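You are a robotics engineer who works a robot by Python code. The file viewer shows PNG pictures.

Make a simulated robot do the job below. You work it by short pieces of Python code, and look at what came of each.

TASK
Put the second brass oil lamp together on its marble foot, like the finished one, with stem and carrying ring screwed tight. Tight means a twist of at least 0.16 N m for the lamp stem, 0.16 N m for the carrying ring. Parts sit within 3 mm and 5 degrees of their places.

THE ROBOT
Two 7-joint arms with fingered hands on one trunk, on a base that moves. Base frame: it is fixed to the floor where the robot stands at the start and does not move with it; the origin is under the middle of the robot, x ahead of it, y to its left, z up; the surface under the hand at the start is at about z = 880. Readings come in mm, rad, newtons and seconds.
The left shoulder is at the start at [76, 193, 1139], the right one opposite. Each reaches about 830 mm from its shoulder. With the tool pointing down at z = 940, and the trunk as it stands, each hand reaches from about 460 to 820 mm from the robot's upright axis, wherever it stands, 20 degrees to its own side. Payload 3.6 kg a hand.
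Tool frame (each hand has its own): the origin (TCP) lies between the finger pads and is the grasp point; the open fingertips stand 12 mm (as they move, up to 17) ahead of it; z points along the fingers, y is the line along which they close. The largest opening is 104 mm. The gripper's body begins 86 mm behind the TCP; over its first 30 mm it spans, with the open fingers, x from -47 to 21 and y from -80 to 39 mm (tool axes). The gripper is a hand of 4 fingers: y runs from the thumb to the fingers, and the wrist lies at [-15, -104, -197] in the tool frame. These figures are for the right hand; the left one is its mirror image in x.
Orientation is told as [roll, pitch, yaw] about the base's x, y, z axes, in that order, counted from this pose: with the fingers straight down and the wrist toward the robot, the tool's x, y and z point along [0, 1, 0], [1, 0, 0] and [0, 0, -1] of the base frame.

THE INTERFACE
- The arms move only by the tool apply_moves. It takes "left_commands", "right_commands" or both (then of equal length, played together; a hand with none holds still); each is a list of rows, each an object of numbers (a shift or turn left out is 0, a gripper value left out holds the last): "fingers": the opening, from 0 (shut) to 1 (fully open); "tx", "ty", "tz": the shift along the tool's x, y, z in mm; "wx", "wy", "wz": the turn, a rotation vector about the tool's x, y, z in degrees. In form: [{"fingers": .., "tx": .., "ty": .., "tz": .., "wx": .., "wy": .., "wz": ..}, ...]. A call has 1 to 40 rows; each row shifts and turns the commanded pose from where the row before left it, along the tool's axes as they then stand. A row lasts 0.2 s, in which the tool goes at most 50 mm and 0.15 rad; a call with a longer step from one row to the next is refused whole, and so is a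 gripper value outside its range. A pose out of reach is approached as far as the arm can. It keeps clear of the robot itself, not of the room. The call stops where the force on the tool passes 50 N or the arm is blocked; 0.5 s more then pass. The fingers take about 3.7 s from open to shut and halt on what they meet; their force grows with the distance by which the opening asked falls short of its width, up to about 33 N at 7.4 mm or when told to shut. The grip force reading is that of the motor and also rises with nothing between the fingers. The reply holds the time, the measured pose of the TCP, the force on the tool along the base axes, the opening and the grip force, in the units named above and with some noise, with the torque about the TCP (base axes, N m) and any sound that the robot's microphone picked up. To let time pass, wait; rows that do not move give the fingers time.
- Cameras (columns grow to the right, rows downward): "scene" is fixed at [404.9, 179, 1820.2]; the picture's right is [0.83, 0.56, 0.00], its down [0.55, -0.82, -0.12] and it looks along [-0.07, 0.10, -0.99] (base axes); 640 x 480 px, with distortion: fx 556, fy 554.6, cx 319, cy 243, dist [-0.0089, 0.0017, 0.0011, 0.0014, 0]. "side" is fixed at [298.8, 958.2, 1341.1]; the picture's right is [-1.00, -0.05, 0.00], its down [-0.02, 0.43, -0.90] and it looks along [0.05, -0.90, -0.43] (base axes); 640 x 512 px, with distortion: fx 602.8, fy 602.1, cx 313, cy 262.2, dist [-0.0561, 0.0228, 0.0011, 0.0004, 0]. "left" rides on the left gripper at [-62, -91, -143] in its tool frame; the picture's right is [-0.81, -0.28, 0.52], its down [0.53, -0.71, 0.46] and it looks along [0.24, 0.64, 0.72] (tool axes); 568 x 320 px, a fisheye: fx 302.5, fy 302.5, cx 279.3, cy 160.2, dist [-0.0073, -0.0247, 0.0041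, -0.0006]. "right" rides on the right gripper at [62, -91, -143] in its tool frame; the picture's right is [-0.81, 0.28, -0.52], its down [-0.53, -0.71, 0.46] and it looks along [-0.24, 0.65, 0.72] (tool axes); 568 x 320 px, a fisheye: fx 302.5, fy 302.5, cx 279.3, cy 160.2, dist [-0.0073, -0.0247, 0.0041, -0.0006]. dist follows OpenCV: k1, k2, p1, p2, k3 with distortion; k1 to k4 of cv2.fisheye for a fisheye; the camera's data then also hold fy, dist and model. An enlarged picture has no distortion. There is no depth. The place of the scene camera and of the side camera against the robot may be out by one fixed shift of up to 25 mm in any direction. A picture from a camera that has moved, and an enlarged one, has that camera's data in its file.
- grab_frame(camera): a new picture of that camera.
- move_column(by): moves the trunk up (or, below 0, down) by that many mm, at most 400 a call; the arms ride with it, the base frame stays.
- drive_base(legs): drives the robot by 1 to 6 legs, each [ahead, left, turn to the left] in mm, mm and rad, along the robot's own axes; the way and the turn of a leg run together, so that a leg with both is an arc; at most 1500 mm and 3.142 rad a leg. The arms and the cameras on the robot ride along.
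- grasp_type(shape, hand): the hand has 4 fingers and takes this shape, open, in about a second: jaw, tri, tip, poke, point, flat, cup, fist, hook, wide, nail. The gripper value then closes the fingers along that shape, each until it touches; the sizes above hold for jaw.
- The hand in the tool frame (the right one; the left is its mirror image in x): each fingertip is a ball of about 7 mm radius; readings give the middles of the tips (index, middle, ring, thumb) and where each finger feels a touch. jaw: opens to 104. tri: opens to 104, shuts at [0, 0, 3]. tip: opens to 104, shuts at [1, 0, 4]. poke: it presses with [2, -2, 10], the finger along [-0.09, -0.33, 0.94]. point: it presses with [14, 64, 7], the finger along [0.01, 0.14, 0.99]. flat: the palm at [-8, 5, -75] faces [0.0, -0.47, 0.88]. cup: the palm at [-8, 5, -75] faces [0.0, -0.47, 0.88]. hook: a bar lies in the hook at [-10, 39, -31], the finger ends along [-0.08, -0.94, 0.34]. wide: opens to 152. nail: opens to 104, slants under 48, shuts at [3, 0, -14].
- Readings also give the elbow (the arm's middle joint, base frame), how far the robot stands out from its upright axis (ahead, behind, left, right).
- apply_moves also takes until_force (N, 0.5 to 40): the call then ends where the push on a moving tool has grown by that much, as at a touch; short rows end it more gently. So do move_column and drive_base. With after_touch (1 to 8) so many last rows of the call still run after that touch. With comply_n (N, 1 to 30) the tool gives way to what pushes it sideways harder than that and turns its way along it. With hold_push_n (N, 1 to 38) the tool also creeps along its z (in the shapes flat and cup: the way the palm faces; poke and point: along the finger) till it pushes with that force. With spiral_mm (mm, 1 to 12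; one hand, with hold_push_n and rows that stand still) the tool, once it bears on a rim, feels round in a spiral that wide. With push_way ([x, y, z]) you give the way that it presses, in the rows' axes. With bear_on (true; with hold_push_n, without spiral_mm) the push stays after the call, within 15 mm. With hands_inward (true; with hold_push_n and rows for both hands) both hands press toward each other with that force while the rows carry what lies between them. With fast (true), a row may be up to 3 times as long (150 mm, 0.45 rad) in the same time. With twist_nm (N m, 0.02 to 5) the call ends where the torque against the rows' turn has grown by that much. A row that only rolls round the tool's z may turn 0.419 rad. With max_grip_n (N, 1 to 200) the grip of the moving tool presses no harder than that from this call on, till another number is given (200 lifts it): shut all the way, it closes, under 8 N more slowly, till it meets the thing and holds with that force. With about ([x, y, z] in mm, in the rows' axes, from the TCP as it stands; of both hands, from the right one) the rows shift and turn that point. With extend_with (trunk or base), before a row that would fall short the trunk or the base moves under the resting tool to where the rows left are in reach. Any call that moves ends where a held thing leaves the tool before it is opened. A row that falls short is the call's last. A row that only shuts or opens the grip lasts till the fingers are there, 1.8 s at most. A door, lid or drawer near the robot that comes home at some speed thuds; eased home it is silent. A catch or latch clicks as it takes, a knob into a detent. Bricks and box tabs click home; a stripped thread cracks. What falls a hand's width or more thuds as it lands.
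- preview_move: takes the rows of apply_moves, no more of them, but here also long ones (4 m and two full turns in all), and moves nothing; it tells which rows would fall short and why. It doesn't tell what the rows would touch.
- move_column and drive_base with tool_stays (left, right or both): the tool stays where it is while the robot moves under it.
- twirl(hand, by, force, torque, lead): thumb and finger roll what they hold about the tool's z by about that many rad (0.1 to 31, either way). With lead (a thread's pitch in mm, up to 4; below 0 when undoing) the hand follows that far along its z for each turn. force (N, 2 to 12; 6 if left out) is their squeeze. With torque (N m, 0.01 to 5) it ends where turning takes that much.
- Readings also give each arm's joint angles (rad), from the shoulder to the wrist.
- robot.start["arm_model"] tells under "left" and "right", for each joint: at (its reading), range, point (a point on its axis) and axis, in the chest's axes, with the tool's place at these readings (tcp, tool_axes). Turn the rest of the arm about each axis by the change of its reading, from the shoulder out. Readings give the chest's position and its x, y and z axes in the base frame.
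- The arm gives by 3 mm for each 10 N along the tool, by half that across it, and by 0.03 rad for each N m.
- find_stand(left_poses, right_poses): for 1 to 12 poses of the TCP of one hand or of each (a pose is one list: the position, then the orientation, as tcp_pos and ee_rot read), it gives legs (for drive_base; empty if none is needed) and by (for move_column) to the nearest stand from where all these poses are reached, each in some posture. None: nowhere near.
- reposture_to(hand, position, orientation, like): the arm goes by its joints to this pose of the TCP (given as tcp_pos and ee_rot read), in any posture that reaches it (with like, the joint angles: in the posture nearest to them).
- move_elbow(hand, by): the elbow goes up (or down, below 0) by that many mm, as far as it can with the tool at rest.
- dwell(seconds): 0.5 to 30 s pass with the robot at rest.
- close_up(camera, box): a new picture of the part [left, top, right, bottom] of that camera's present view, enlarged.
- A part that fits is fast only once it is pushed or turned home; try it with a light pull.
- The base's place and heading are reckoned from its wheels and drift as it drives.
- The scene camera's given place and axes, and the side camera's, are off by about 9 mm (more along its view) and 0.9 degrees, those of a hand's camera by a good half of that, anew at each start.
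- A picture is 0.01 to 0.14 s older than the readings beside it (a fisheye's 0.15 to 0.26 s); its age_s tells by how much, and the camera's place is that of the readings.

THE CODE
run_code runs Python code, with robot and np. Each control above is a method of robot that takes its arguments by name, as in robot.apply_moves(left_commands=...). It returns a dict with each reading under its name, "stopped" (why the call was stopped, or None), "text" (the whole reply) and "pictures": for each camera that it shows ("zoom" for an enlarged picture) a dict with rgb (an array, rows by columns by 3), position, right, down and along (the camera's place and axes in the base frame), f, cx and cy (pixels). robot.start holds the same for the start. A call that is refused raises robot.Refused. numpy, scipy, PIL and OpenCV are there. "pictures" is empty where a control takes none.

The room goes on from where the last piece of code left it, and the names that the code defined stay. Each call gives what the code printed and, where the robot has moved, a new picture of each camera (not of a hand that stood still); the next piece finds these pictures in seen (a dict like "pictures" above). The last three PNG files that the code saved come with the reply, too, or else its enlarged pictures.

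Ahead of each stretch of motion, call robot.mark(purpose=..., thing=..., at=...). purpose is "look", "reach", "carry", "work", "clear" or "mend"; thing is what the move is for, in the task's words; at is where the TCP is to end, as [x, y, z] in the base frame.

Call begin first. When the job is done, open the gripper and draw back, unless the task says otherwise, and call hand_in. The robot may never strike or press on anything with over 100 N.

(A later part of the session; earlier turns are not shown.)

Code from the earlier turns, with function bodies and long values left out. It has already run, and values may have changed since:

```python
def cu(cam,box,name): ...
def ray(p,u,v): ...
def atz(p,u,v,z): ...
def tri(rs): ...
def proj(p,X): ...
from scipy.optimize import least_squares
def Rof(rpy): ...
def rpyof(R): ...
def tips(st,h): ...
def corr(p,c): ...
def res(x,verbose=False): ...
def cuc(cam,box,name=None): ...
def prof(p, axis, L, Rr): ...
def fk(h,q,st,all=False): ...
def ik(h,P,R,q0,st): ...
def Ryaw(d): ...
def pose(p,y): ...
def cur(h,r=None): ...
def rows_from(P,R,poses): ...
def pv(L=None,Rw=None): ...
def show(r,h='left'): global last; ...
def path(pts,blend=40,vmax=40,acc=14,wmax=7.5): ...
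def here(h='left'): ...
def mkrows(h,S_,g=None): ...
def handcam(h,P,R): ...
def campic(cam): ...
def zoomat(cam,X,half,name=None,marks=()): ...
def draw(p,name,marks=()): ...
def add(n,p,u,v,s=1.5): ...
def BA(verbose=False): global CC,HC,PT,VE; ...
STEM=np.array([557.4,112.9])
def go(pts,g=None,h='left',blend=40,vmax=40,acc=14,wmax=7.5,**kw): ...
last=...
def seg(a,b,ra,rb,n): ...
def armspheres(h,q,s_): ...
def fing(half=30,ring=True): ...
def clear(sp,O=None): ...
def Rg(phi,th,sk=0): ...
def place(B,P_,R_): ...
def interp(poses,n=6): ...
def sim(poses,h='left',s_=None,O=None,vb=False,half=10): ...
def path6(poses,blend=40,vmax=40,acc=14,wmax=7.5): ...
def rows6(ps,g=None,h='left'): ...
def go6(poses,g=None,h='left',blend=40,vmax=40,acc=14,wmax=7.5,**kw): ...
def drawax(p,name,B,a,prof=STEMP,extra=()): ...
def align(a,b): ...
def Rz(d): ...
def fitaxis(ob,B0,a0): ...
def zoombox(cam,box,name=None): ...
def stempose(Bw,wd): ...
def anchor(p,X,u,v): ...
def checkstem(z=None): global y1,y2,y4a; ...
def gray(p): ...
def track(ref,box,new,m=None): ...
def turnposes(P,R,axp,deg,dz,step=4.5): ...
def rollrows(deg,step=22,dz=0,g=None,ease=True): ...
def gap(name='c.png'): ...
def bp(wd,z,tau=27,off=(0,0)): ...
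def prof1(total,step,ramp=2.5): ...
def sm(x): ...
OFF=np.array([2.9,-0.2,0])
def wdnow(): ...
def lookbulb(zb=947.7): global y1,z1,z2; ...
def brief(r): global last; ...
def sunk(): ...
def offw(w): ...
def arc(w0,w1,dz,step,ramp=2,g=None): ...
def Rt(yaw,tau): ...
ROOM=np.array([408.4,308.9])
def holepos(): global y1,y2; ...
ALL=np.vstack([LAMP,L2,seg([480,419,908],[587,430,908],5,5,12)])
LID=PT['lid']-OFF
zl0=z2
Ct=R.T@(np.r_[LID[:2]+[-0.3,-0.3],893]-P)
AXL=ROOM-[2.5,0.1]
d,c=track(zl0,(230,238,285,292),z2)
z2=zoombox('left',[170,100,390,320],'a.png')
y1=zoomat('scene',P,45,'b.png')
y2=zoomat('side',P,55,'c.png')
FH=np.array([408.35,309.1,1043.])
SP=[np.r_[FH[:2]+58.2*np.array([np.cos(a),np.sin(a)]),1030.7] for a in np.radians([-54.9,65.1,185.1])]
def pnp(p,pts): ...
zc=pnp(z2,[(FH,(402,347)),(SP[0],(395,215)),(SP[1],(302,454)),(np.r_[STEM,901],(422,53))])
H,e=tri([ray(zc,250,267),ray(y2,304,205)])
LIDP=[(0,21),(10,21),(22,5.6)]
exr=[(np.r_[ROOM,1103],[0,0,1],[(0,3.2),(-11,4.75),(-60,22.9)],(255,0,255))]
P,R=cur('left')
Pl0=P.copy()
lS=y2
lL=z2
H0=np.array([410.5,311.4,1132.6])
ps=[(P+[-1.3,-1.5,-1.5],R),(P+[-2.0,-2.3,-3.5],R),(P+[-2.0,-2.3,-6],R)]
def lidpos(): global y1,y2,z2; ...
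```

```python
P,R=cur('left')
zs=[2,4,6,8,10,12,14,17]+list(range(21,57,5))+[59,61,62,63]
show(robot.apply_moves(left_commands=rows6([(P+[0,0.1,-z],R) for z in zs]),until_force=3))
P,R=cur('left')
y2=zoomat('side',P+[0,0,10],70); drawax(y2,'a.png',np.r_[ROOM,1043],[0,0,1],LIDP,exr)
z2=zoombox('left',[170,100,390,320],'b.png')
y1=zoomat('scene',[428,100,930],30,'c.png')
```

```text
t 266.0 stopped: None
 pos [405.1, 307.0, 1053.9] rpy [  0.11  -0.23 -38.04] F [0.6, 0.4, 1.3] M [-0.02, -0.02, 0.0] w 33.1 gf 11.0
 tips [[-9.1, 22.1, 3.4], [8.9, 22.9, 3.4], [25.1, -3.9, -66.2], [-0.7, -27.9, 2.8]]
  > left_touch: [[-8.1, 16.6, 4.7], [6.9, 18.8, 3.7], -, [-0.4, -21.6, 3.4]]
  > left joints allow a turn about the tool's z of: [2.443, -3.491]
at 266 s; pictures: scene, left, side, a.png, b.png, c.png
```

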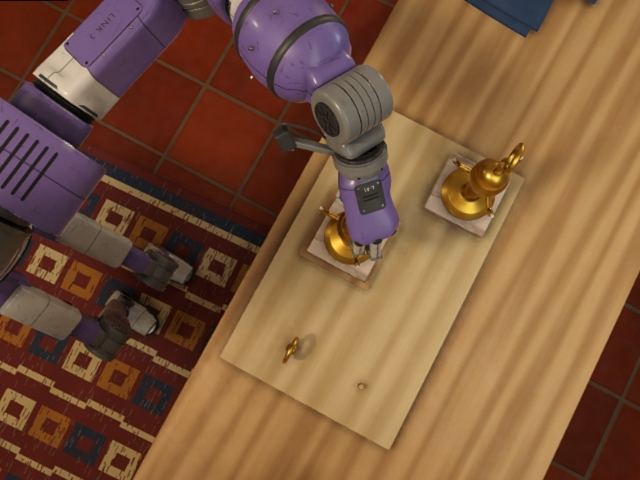

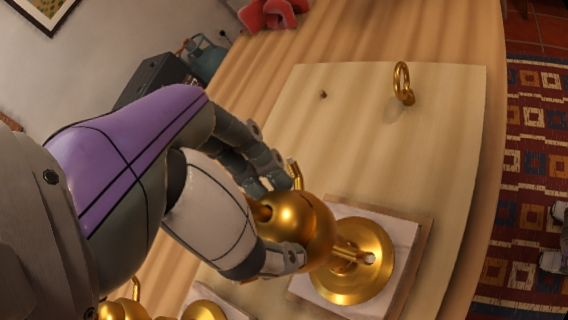

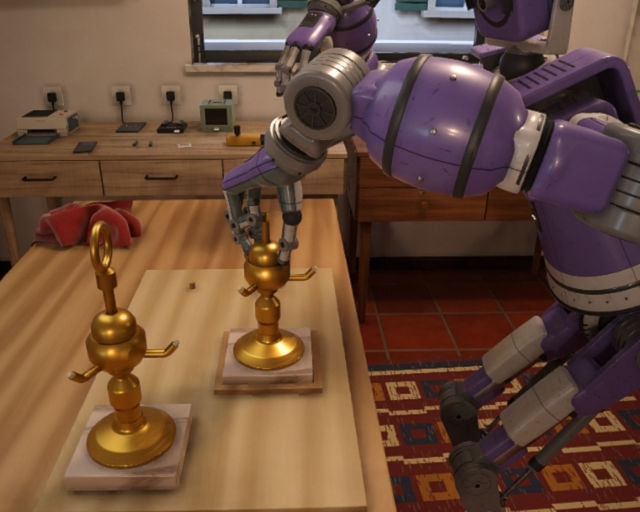

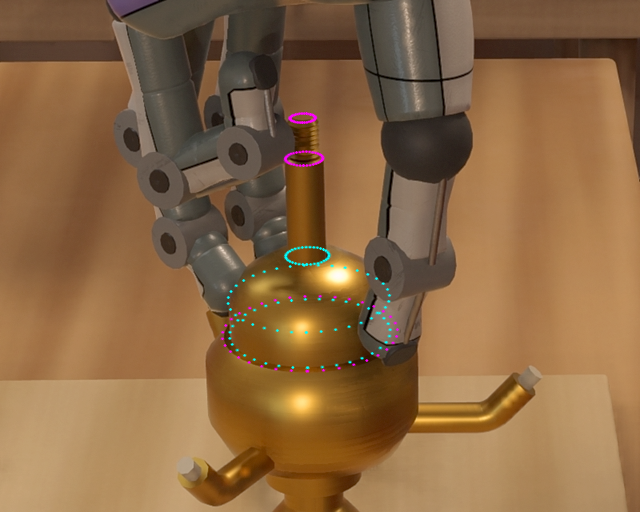

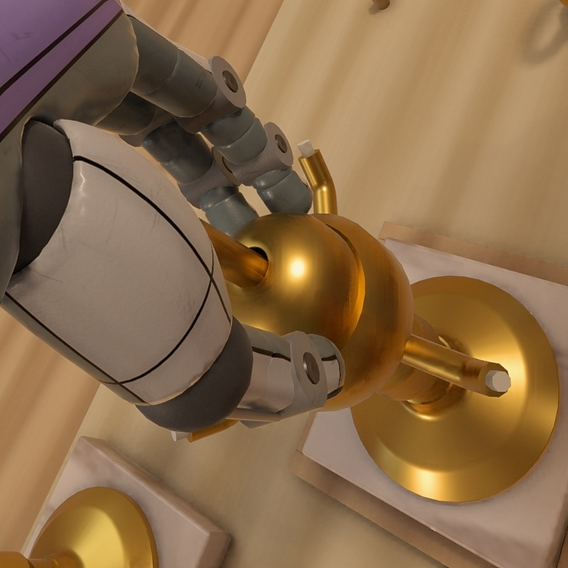

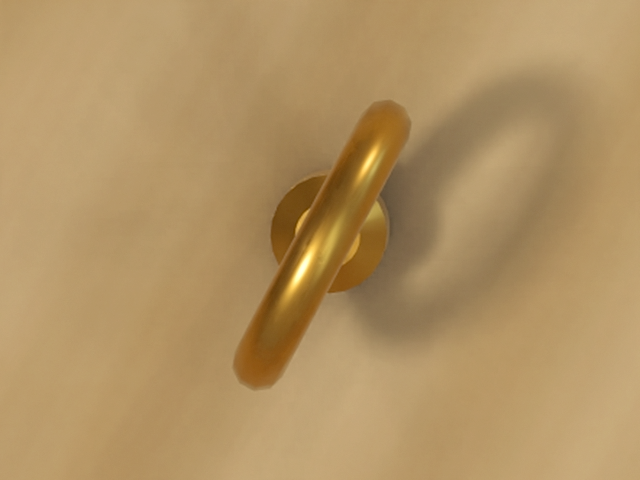

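```python
e1,e2=atz(y1,389,101,933.5),atz(y1,255,388,933.5); hub=atz(y1,330,232,907); print(e1,e2,(e1+e2)/2,hub,np.linalg.norm(e1-e2))
YR=np.degrees(np.arctan2(*(e1-e2)[1::-1]))-90; print(YR)
RING=np.r_[((e1+e2)/2+hub)[:2]/2,933.3]; RR=Ryaw(YR)
PR=RING-OFF+[0,0,18.0]-RR@[0,0,3.5]
P,R=cur('left')
ALL2=np.vstack([ALL,[np.r_[AXL,1050,21]]])
way=[(P+[0,0,85],Ryaw(-32)),(np.array([420,160,1125.]),Ryaw(-5)),(PR+[0,0,70],RR),(PR+[0,0,20],RR)]
ps=path6([(P,R)]+way,blend=[22,60,35],vmax=32,acc=10)
o,q=sim(ps+[(PR,RR)],half=36,O=ALL2);print(len(ps),np.round(o[:,1]),np.round(o[:,2]),o[:,0].max())
t=pv(rows6(ps+[(PR,RR)]));print(t)
def ringpts(C,yaw,a=(0,0,1)):
    a=np.array(a,float);u=Rz(yaw)@[0,1,0];u=u-a*(u@a);u/=np.linalg.norm(u)
    return [(C+19.5*(np.cos(t)*u+np.sin(t)*a),0) for t in np.linspace(0,6.283,25)]+[(C-26.3*a,-9),(C-41*a,-9)]
if t.startswith('every') and o[3:,1:3].min()>14:
    robot.mark(purpose='clear',thing='domed lid of the lamp',at=list(map(float,P+[0,0,85])))
    show(robot.apply_moves(left_commands=[{'fingers':0.55}]))
    robot.mark(purpose='reach',thing='carrying ring',at=list(map(float,PR)))
    rows=rows6(ps); rows[8]['fingers']=0.3
    show(robot.apply_moves(left_commands=rows))
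    print(clear(armspheres('left',last['left_joint angles'],last),ALL2))
    T=tips(last,'left')
    mk=[(t,7) for t in T[[0,1,3]]]+ringpts(RING-OFF,YR)
    mk2=[(m[0]+OFF,m[1]) for m in mk]
    z2=zoombox('left',[220,140,390,310]);draw(z2,'a.png',mk);y2=zoomat('side',RING+[0,0,20],53,'b.png',mk2);y4=zoomat('right',RING+[0,0,20],30,'c.png',mk)
```

```text
[425.07 123.14 933.5 ] [432.08  76.8  933.5 ] [428.57  99.97 933.5 ] [428.71  99.92 907.  ] 46.87040301513821
8.596308055040396
15 [ 28.  38.  58.  83.  86.  95. 113. 131. 138. 142. 133. 124. 117. 112. 111. 108.] [  8.  15.  24.  33.  38.  59.  87.  95.  98. 100. 105. 114. 116. 116. 116. 116.] 0.0007750458491818389
every row is in reach
t 267.4 stopped: None
 pos [404.5, 305.9, 1053.1] rpy [  0.11  -0.23 -38.04] F [0.1, 0.4, 0.3] M [0.03, -0.01, 0.03] w 57.3 gf 0.0
 tips [[-7.9, 35.1, 3.4], [8.8, 34.9, 2.8], [25.3, -6.9, -56.2], [0.0, -37.0, 3.3]]
  > left_mean force: [0.0, -0.05, 0.53]
  > left joints allow a turn about the tool's z of: [2.443, -3.491]
t 270.9 stopped: None
 pos [426.4, 100.7, 975.3] rpy [-0.17 -0.06  8.48] F [-0.7, -0.5, 0.5] M [-0.02, 0.02, -0.02] w 31.8 gf 0.0
 tips [[-7.8, 21.6, 4.0], [8.9, 23.5, 3.6], [25.3, -6.9, -56.2], [-0.1, -24.2, 3.0]]
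  > left joints allow a turn about the tool's z of: [0.873, -1.047]
(np.float64(109.83456938805296), np.int64(10), np.int64(58))
at 271 s; pictures: scene, left, side, a.png, b.png, c.png
```

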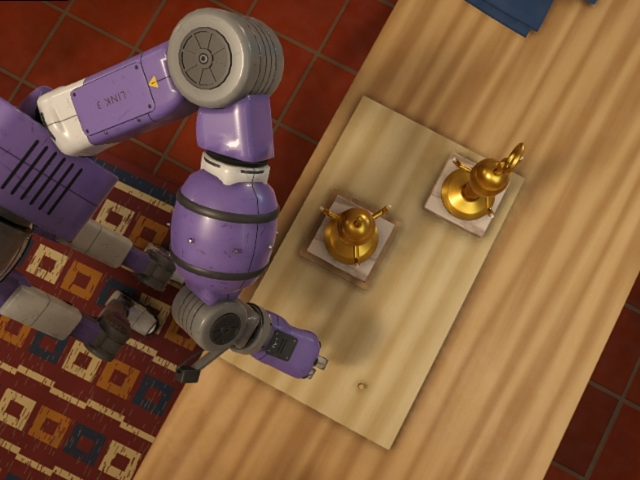

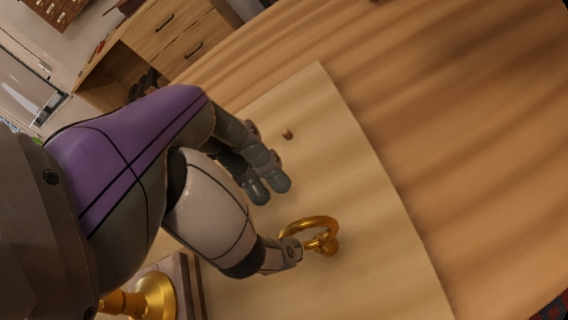

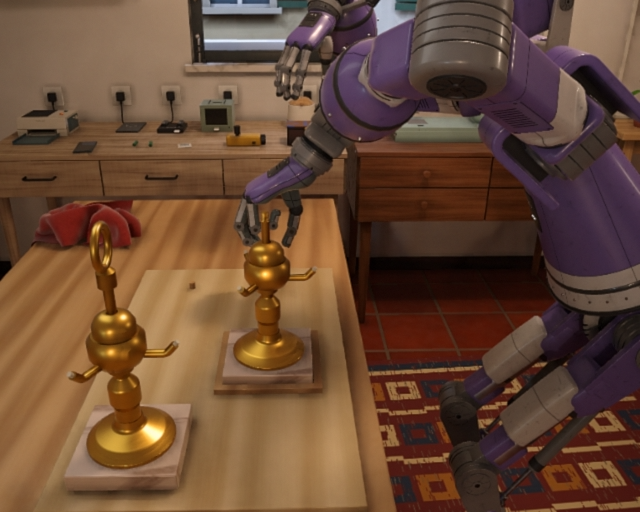

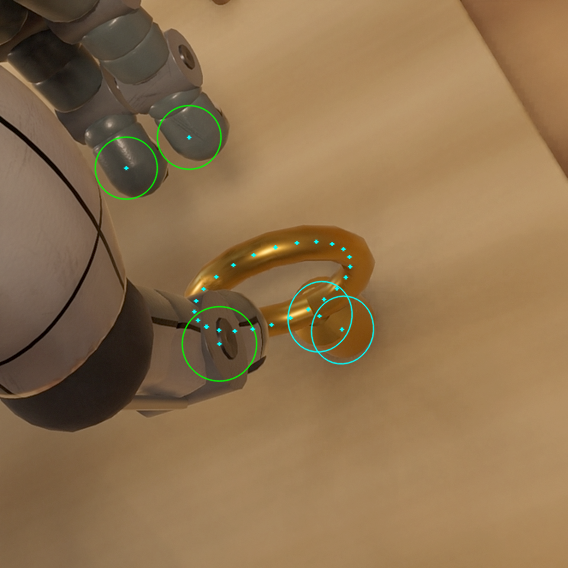

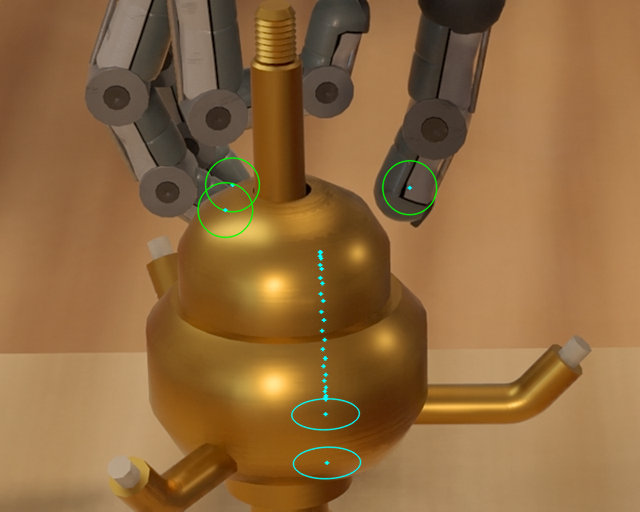

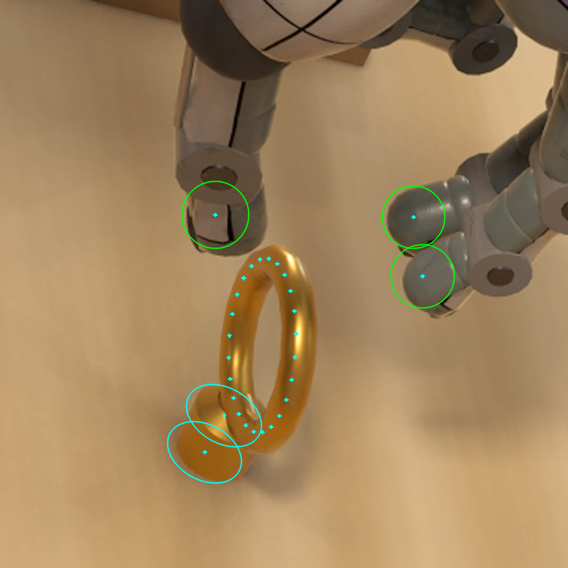

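```python
go6([(PR+[0.2,0.3,0],RR)],vmax=7,acc=4)
T=tips(last,'left'); print(T)
y4=zoomat('right',RING+[0,0,20],30,'b.png',[(t,7) for t in T[[0,1,3]]]+ringpts(RING-OFF,YR))
if abs(T[[0,1,3],2].mean()-951.3)<1.6:
    show(robot.apply_moves(left_commands=[{'fingers':0},{},{},{}],max_grip_n=7))
T=tips(last,'left'); print(T)
mk=[(t,7) for t in T[[0,1,3]]]+ringpts(RING-OFF,YR)
z2=zoombox('left',[220,140,390,310]);draw(z2,'a.png',mk);y4=zoomat('right',RING+[0,0,20],30,'c.png',mk)
```

```text
t 272.2 stopped: None
 pos [426.2, 100.5, 952.9] rpy [0.17 0.06 8.42] F [-0.1, -0.4, 0.6] M [0.0, -0.01, -0.02] w 31.8 gf 0.1
 tips [[-7.8, 21.6, 4.0], [8.9, 23.5, 3.6], [25.3, -6.9, -56.2], [-0.1, -24.2, 3.0]]
  > left joints allow a turn about the tool's z of: [0.698, -1.047]
[[ 448.7    95.96  948.86]
 [ 448.14  112.76  949.3 ]
 [ 415.75  124.36 1009.18]
 [ 402.27   96.86  949.92]]
[[ 448.7    95.96  948.86]
 [ 448.14  112.76  949.3 ]
 [ 415.75  124.36 1009.18]
 [ 402.27   96.86  949.92]]
at 272 s; pictures: scene, left, side, b.png, a.png, c.png
```

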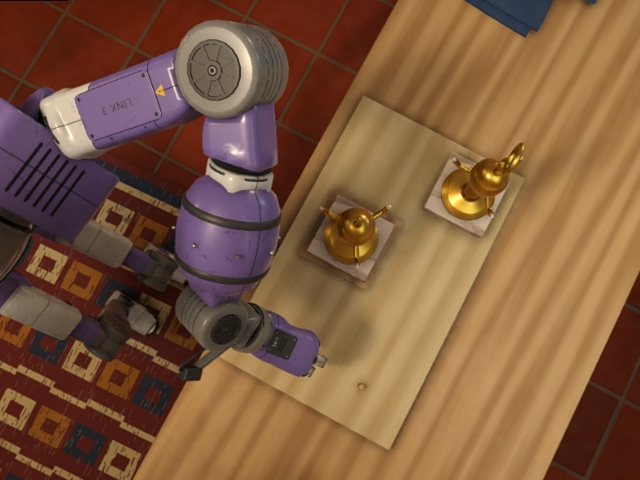

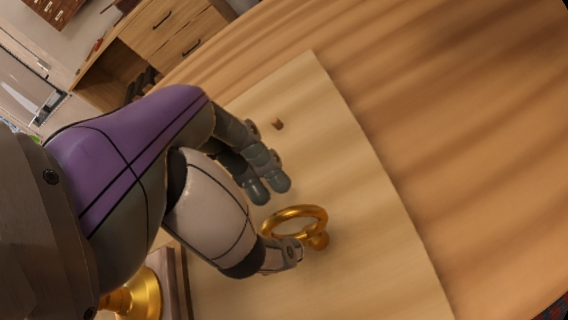

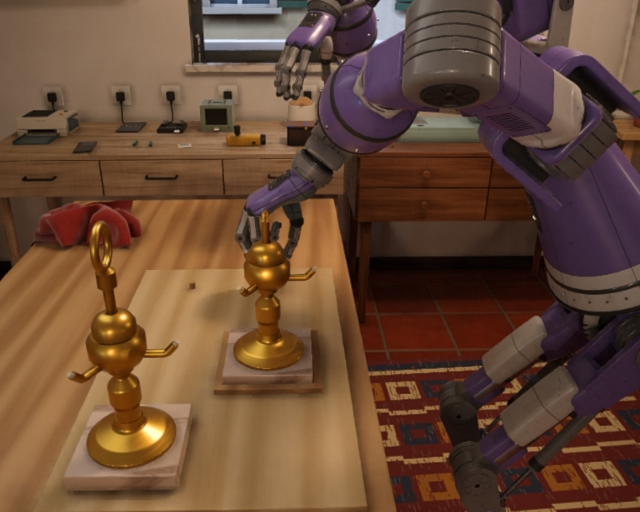

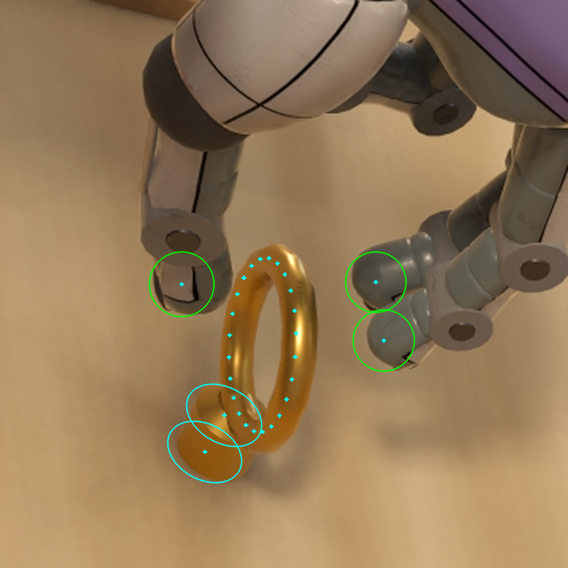

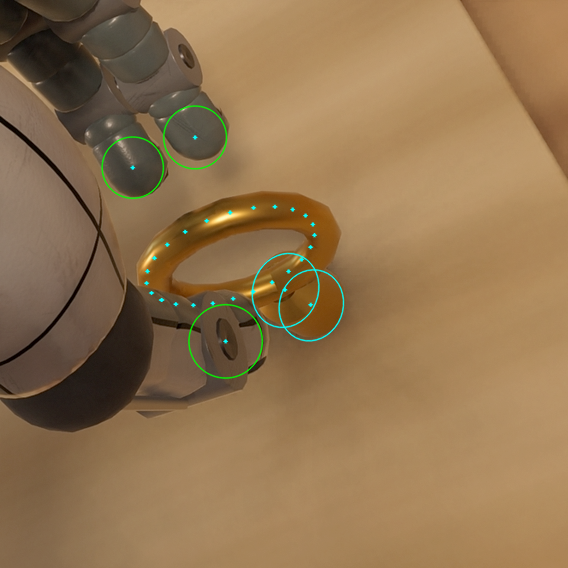

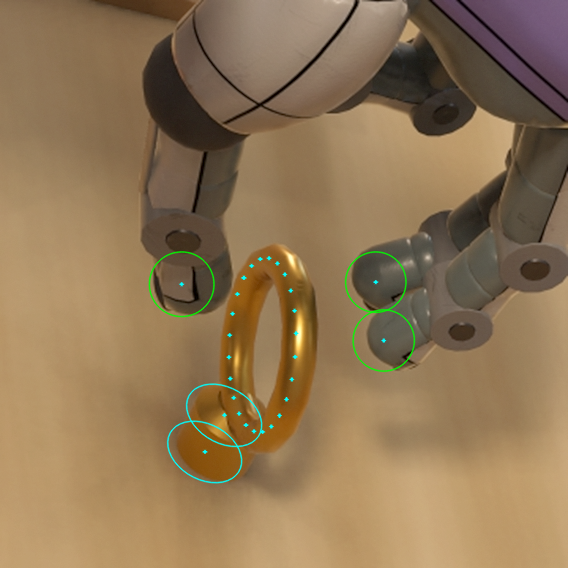

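```python
show(robot.apply_moves(left_commands=[{'tz':-1.0,'fingers':0},{'fingers':0},{},{},{}],max_grip_n=7))
T=tips(last,'left'); print(T)
mk=[(t,7) for t in T[[0,1,3]]]+ringpts(RING-OFF,YR)
z2=zoombox('left',[220,140,390,310]);draw(z2,'a.png',mk);y4=zoomat('right',RING+[0,0,20],30,'c.png',mk)
```

```text
t 273.7 stopped: None
 pos [425.5, 100.2, 956.1] rpy [0.17 0.06 8.42] F [0.3, 0.1, 0.9] M [-0.01, 0.01, 0.01] w 1.9 gf 7.4
 tips [[-8.7, 6.1, 3.7], [8.7, 6.4, 3.9], [25.3, -6.9, -56.2], [0.0, -12.7, 3.1]]
  > left_mean force: [0.0, -0.2, 0.39]
  > left_touch: [[-8.0, 0.7, 4.9], [8.7, 1.8, 5.3], -, [-0.2, -6.4, 3.6]]
  > left joints allow a turn about the tool's z of: [0.698, -1.047]
[[ 432.8    92.5   952.37]
 [ 430.55  109.75  952.22]
 [ 415.05  124.06 1012.38]
 [ 412.93   98.35  953.01]]
at 274 s; pictures: scene, left, side, a.png, c.png
```

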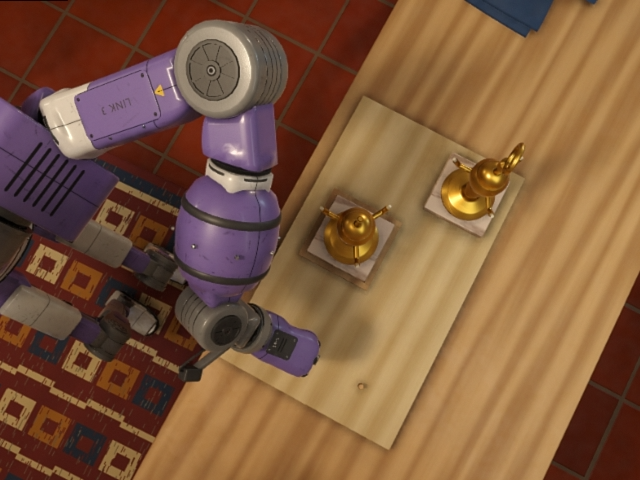

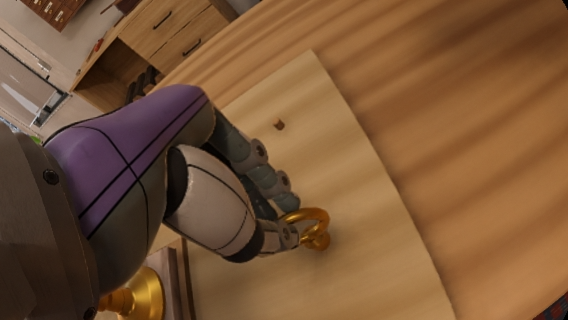

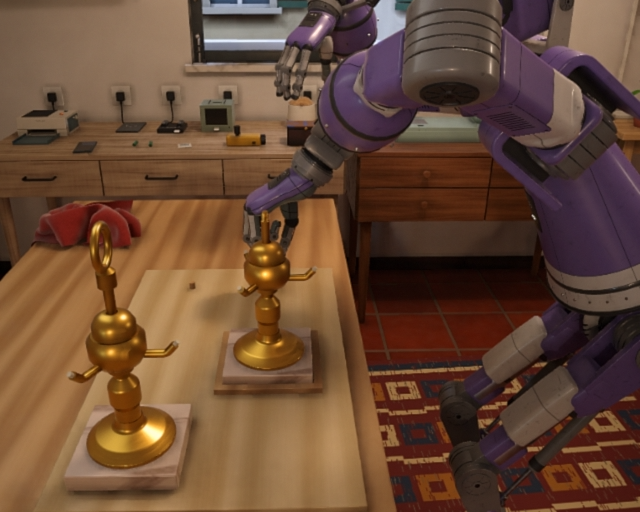

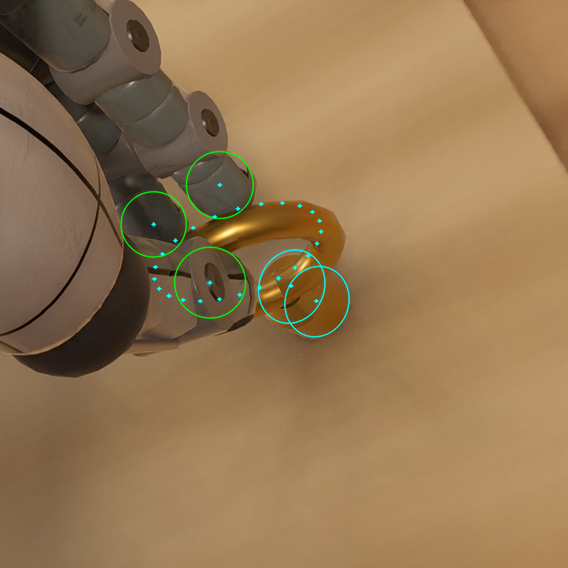

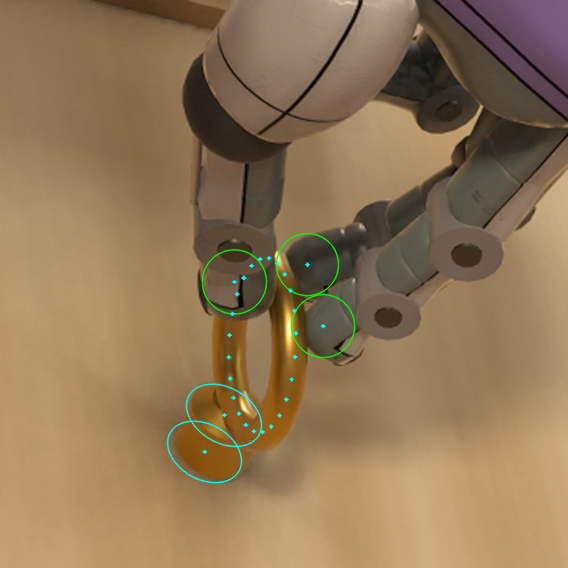

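```python
zr0=z2; P,R=cur('left')
robot.mark(purpose='carry',thing='carrying ring',at=[*AXL,1160])
go6([(P+[-0.5,0,20],R)],vmax=5,acc=3)
za=zoombox('left',[220,140,390,310]); print(track(zr0,(255,195,355,342),za))
show(robot.dwell(seconds=0.8))
z2=zoombox('left',[220,140,390,310],'a.png'); print(track(zr0,(255,195,355,342),z2))
y4=zoomat('right',RING+[0,0,20],30,'c.png')
```

```text
t 275.4 stopped: None
 pos [426.0, 101.4, 975.9] rpy [0.29 0.06 8.42] F [-0.3, -0.8, -0.9] M [0.05, 0.02, 0.0] w 3.3 gf 7.1
 tips [[-8.7, 6.1, 3.7], [8.7, 6.1, 4.9], [24.7, -4.3, -65.2], [0.0, -12.7, 3.1]]
  > left_touch: [[-8.0, 1.6, 5.0], [7.8, 0.7, 5.1], -, [-0.4, -7.0, 3.4]]
  > left joints allow a turn about the tool's z of: [2.967, -1.047]
(array([5.12, 2.32], dtype=float32), 0.7878977060317993)
t 276.2 stopped: None
 pos [426.0, 101.4, 976.1] rpy [0.17 0.06 8.42] F [0.6, -0.6, -1.9] M [-0.03, -0.02, -0.04] w 3.3 gf 7.3
 tips [[-8.7, 6.1, 3.7], [8.7, 6.1, 4.9], [24.7, -4.3, -65.2], [0.0, -12.7, 3.1]]
  > left_mean force: [0.2, 0.11, -0.51]
  > left_touch: [[-7.5, 1.4, 5.2], [7.7, 1.4, 4.5], -, [-0.7, -7.1, 2.8]]
(array([5.16, 2.38], dtype=float32), 0.7824190855026245)
at 276 s; pictures: scene, left, side, a.png, c.png
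```

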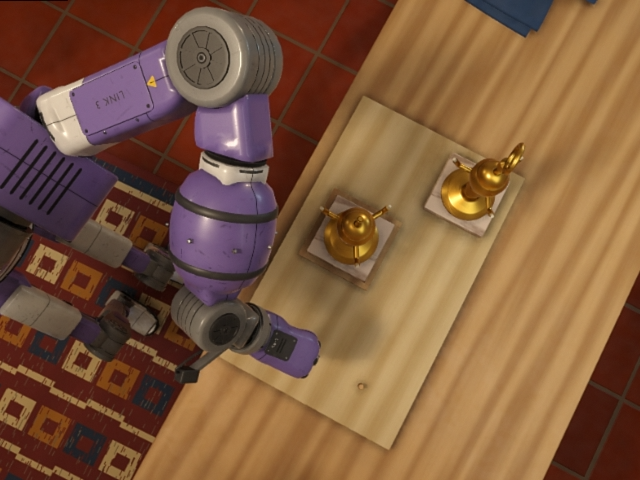

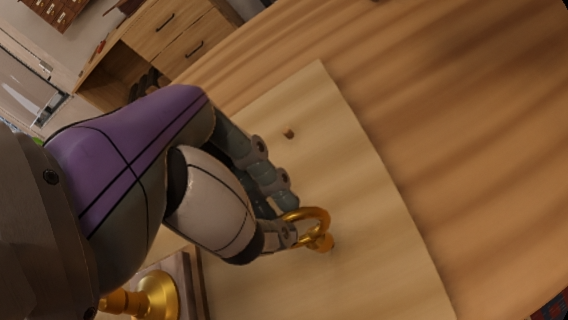

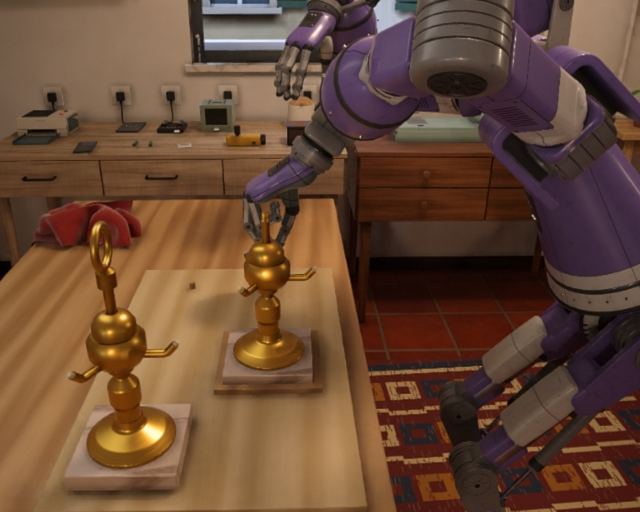

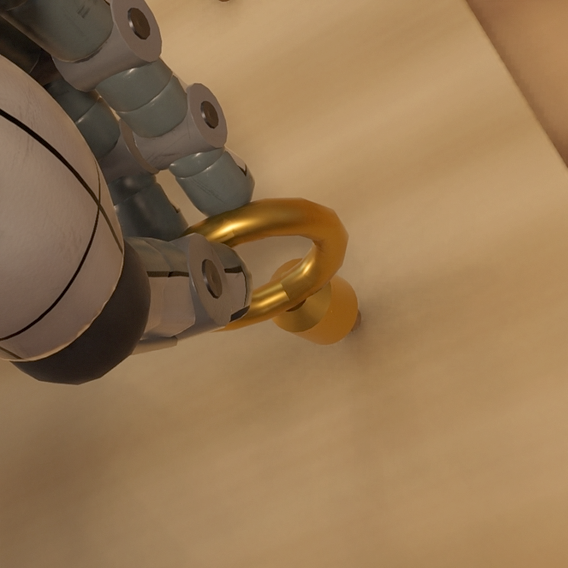

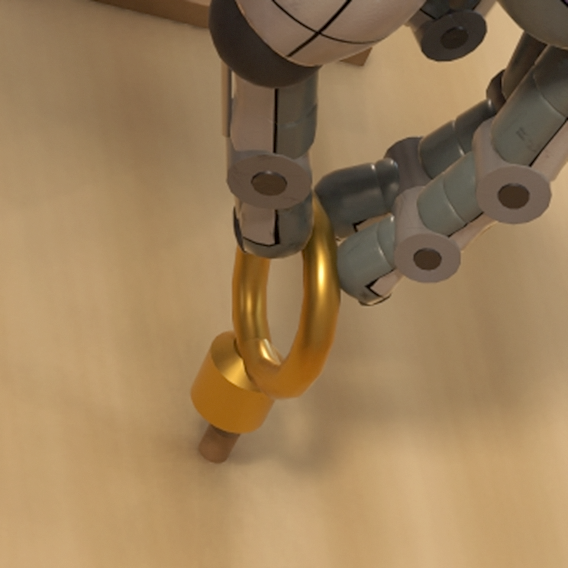

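```python
P,R=cur('left'); zr1=z2
Y0=65; hov=np.r_[AXL,1110]-Ryaw(Y0)@[-1,-1.5,63]
way=[(np.array([424,130,1185.]),Ryaw(30)),(hov+[0,0,16],Ryaw(Y0)),(hov,Ryaw(Y0))]
ps=path6([(P,R)]+way,blend=[90,13],vmax=26,acc=6)
o,q=sim(ps+[(hov-[0,0,15],Ryaw(y)) for y in range(Y0,-140,-20)],half=14,O=ALL2);print(len(ps),o.min(0),o[:,0].max())
print([round(clear(place(np.array([[0,0,56,11.],[0,0,22,24]]),p,r),ALL2)[0]) for p,r in ps])
t=pv(rows6(ps+[(hov-[0,0,15],Ryaw(y)) for y in (Y0+20,0,-60,-135)]));print(t)
if t.startswith('every'): show(robot.apply_moves(left_commands=rows6(ps)))
P,R=cur('left')
z2=zoombox('left',[250,160,410,320],'a.png')
y2=zoomat('side',[*ROOM,1130],53,'b.png'); y1=zoomat('scene',[*ROOM,1130],40,'c.png')
```

```text
19 [   0.    103.2    44.34 1027.15] 11.050242056627907
[141, 142, 135, 127, 122, 120, 123, 127, 125, 120, 113, 98, 75, 52, 32, 20, 13, 5, 1]
left hand would fall short: row 23 (row 23: joint 5, 6 at its end (1 is at the shoulder); short by 3.0 mm and 0.175 rad; the last pose is in reach with the trunk moved by 50.0 mm; with extend_with the robot looks for a place from which the rows are in reach)
at 276 s; pictures: scene, side, a.png, b.png, c.png
```

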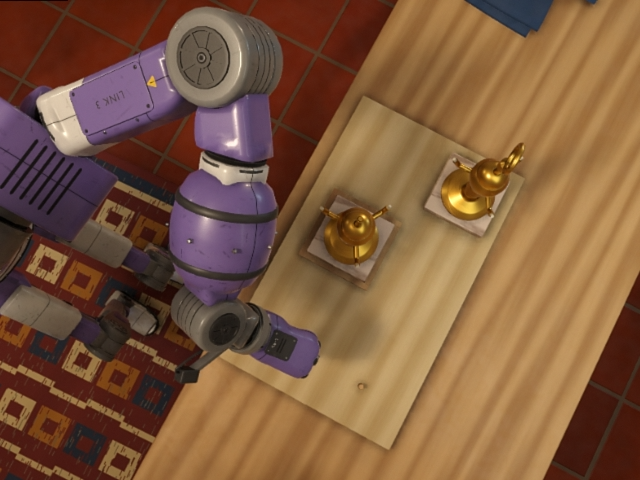

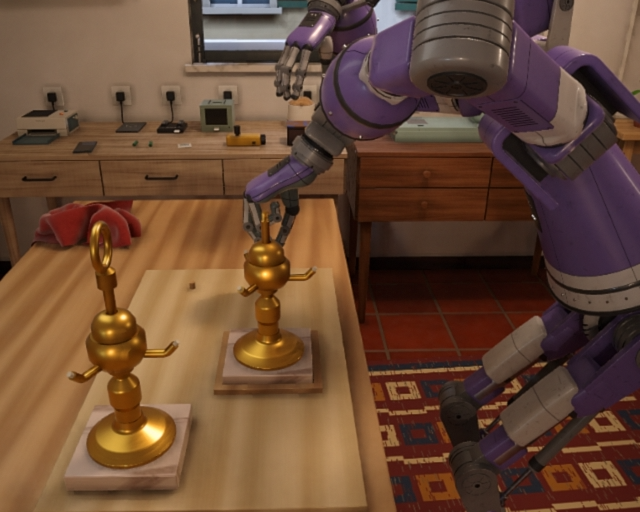

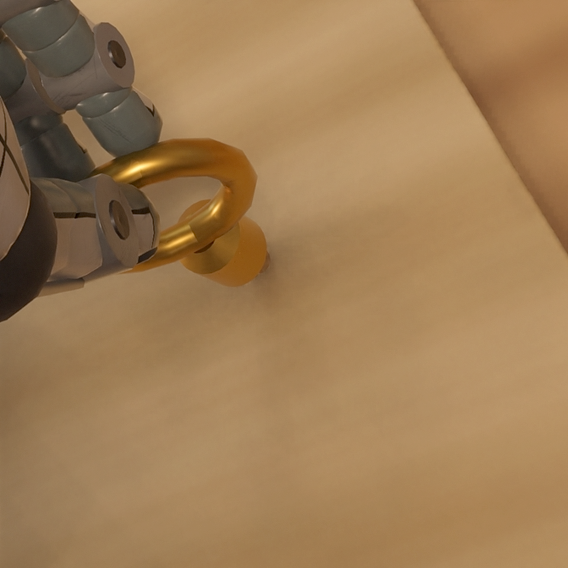

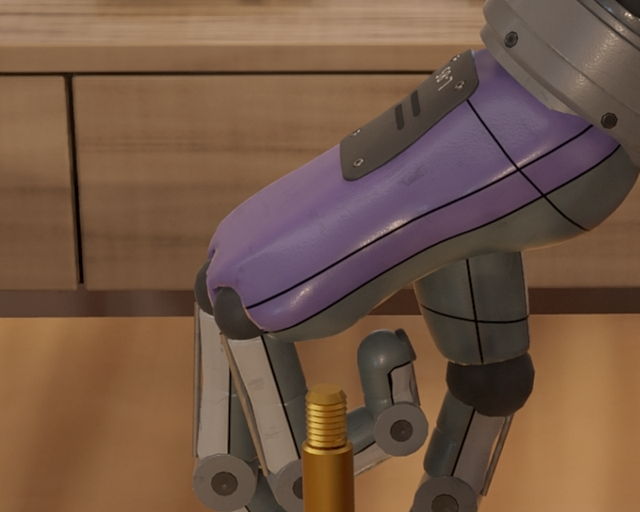

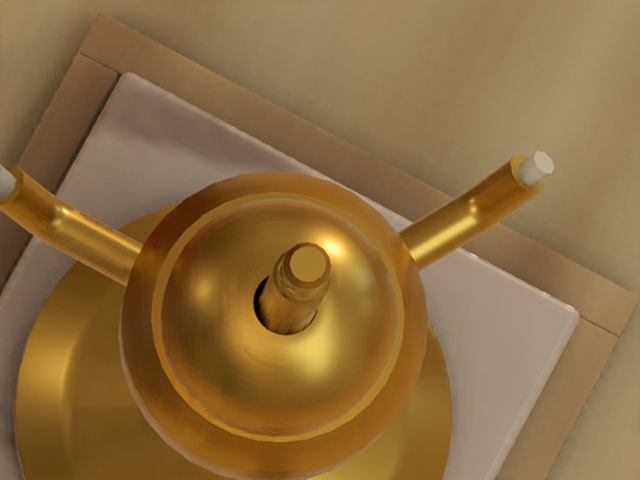

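```python
RTOP,e=tri([ray(y1,308,265),ray(y2,326,391)]);print(RTOP,e); ROOM=RTOP[:2].copy(); rodS=y2
Y0=95; hov=np.r_[ROOM-[2.7,0.3],1111]-Ryaw(Y0)@[-1,-1.5,63]
way=[(np.array([424,130,1185.]),Ryaw(45)),(hov+[0,0,16],Ryaw(Y0)),(hov,Ryaw(Y0))]
ps=path6([(P,R)]+way,blend=[90,13],vmax=26,acc=6)
t=pv(rows6(ps+[(hov-[0,0,15],Ryaw(y)) for y in (Y0+15,30,-40,-110)]));print(t)
if t.startswith('every'): show(robot.apply_moves(left_commands=rows6(ps)))
P,R=cur('left')
z2=zoombox('left',[250,160,410,320],'a.png')
y2=zoomat('side',[*ROOM,1130],53,'b.png'); y1=zoomat('scene',[*ROOM,1130],40,'c.png')
```

```text
[ 408.36  309.27 1103.2 ] [0.20316683835785773, 0.20316683835774887]
every row is in reach
t 280.2 stopped: None
 pos [404.2, 309.2, 1172.6] rpy [ 0.34 -0.17 95.17] F [0.5, 0.1, -0.9] M [-0.02, 0.0, 0.03] w 2.9 gf 7.1
 tips [[-8.7, 6.1, 3.7], [8.7, 6.1, 4.9], [24.7, -4.3, -65.2], [0.0, -12.7, 3.1]]
  > left_touch: [[-7.9, 1.1, 5.1], [8.2, 0.6, 5.1], -, [0.3, -7.1, 4.3]]
  > left joints allow a turn about the tool's z of: [3.665, -0.524]
at 280 s; pictures: scene, left, side, a.png, b.png, c.png
```

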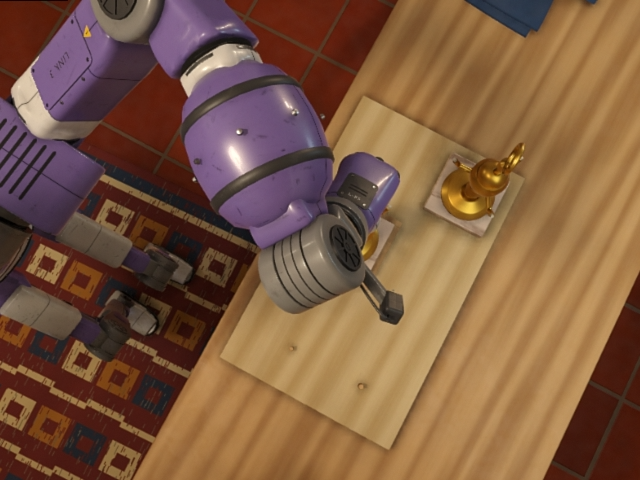

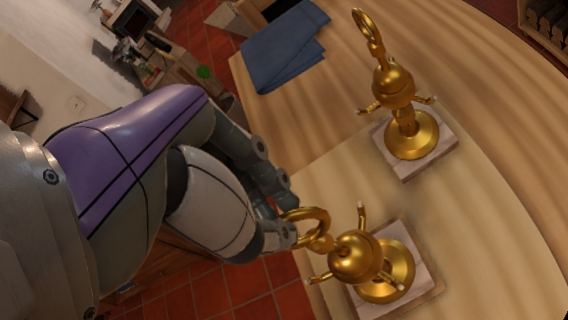

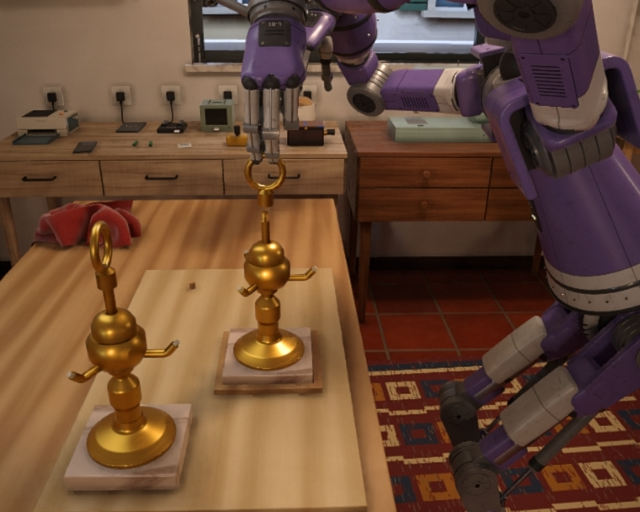

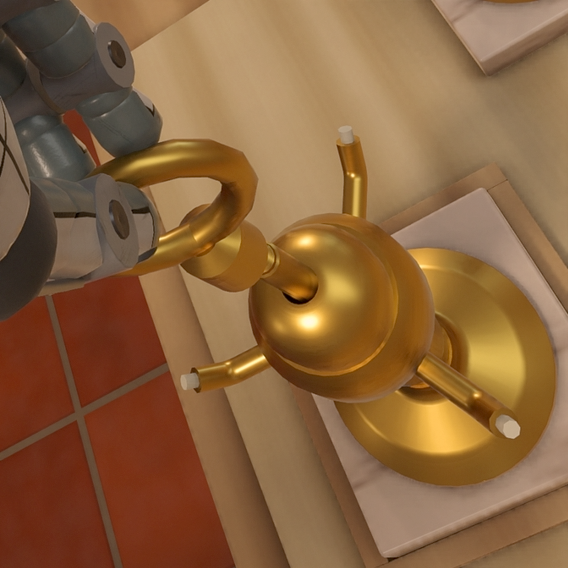

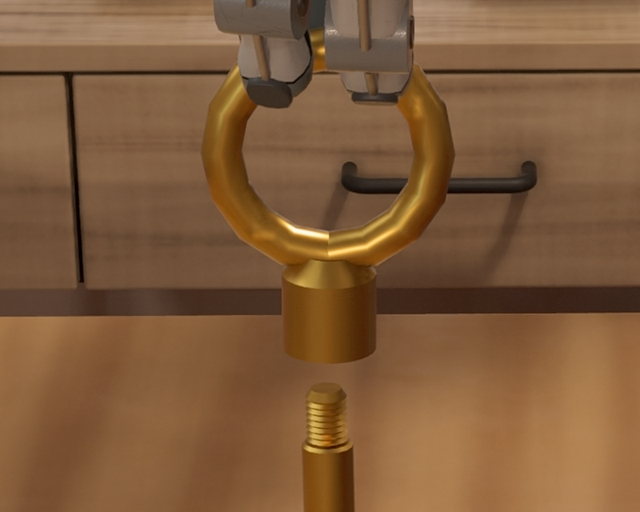

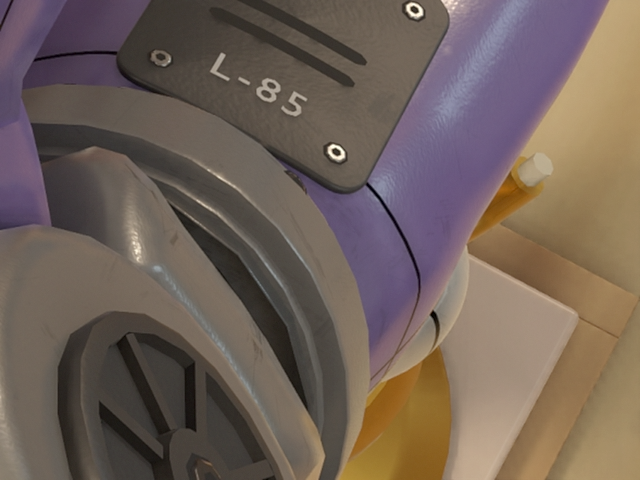

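```python
z2h=zoombox('left',[282,198,352,268],'a.png')
pts=[(SP[1],(346,132)),(SP[2],(187,381)),(SP[0],(510,429)),(np.r_[ROOM,1092.2],(267,259))]
f=lambda c:np.r_[np.concatenate([proj(corr(z2,c),X)-uv for X,uv in pts]),(c[:3]-OFF)/2,c[3:]/0.003]
s=least_squares(f,np.r_[OFF,0,0,0],x_scale=[1,1,1,.005,.005,.005]);print(s.x[:3],np.degrees(s.x[3:]),s.fun[:-6])
zc=corr(z2,s.x); zh=corr(z2h,s.x)
C=np.r_[ROOM+[-0.7,0],1111.5+41]
mk=ringpts(C,95)+[(np.r_[ROOM,1092.2],-4.75)]
draw(zh,'b.png',mk);draw(y2,'c.png',mk)
```

```text
[ 2.86 -0.87  5.54] [-0.16 -0.23  0.07] [ 1.42  0.48  0.47  0.56  1.37 -0.43 -3.01 -0.53]
at 280 s; pictures: a.png, b.png, c.png
```

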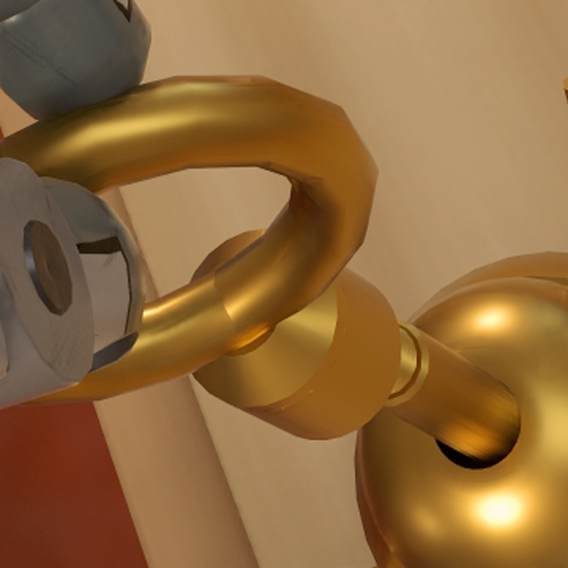

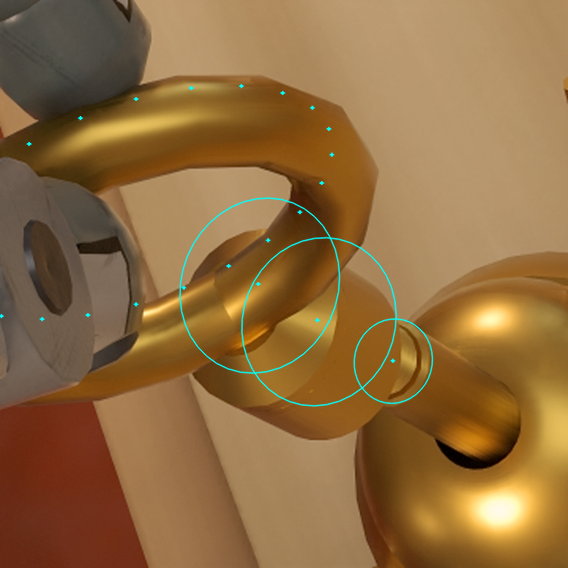

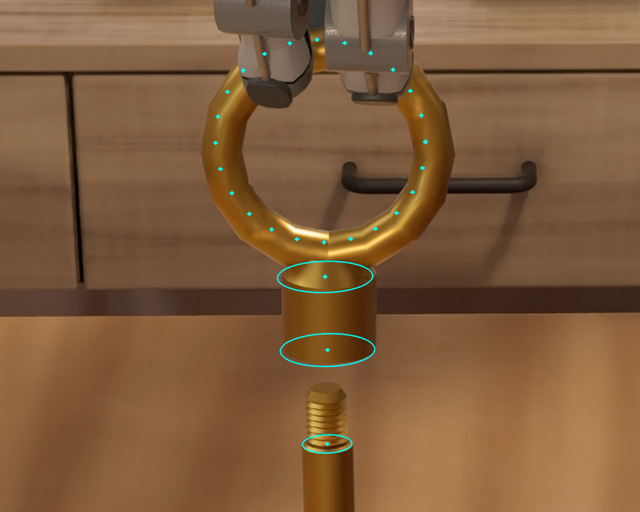

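```python
zh=anchor(zh,np.r_[ROOM,1092.2],390,364)
def ringmodel(x):
    B=x[:3];a=np.r_[x[3:5],1];a=a/np.linalg.norm(a);u=Rz(x[5])@[0,1,0];u=u-a*(u@a);u/=np.linalg.norm(u)
    return B,a,u,B+a*x[6]
TT=np.linspace(0,6.283,240)
def curve(p,x):
    B,a,u,C=ringmodel(x); X=C+x[8]*(np.outer(np.cos(TT),u)+np.outer(np.sin(TT),a))-p['position']
    return np.c_[p['cx']+p['f']*(X@p['right'])/(X@p['along']),p['cy']+p['f']*(X@p['down'])/(X@p['along'])]
def cd(cv,q):
    d=cv-q;i=np.argmin((d**2).sum(1));j=min(i,len(cv)-2);t=cv[j+1]-cv[j];t/=np.linalg.norm(t);return d[i,0]*t[1]-d[i,1]*t[0]
def fr(x):
    B,a,u,C=ringmodel(x); cv=curve(zh,x); cs=curve(y2,x)
    return np.r_[proj(y2,B)-[330,346.5],proj(y2,B+a*x[7])-[329.5,274],proj(y2,C)-[328,149],(proj(zh,B)-[322,356])/2,(proj(zh,B+a*x[7])-[260,319])/2,
      [cd(cv,np.array(q))/3 for q in[(90,148),(200,121),(290,132),(333,185),(292,270),(225,308),(100,367)]],[cd(cs,np.array(q)) for q in[(222,150),(434,152),(329,250)]]]
s=least_squares(fr,np.r_[ROOM,1111,0,0,95,40,15,19.5],x_scale=[1,1,1,.02,.02,2,1,1,1]);B,a,u,C=ringmodel(s.x)
print(s.x,s.fun,'\noff',B[:2]-ROOM,'tilt',a*57.3)
mk=[(C+s.x[8]*(np.cos(t)*u+np.sin(t)*a),0) for t in np.linspace(0,6.283,25)]+[(B,-8.8),(B+a*s.x[7],-8.8),(np.r_[ROOM,1092.2],-4.75)]
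draw(zh,'b.png',mk);draw(y2,'c.png',mk)
```

```text
[ 407.4   305.93 1110.93   -0.02    0.02   97.88   39.34   14.71   19.74] [ 0.87 -0.29  0.57 -0.23  0.7   0.32  0.99 -0.54  0.52 -0.04 -1.19  0.23  1.83  1.09 -1.32  1.87 -1.55  0.59 -0.27  0.63] 
off [-0.96 -3.34] tilt [-1.33  0.95 57.28]
at 280 s; pictures: b.png, c.png
```

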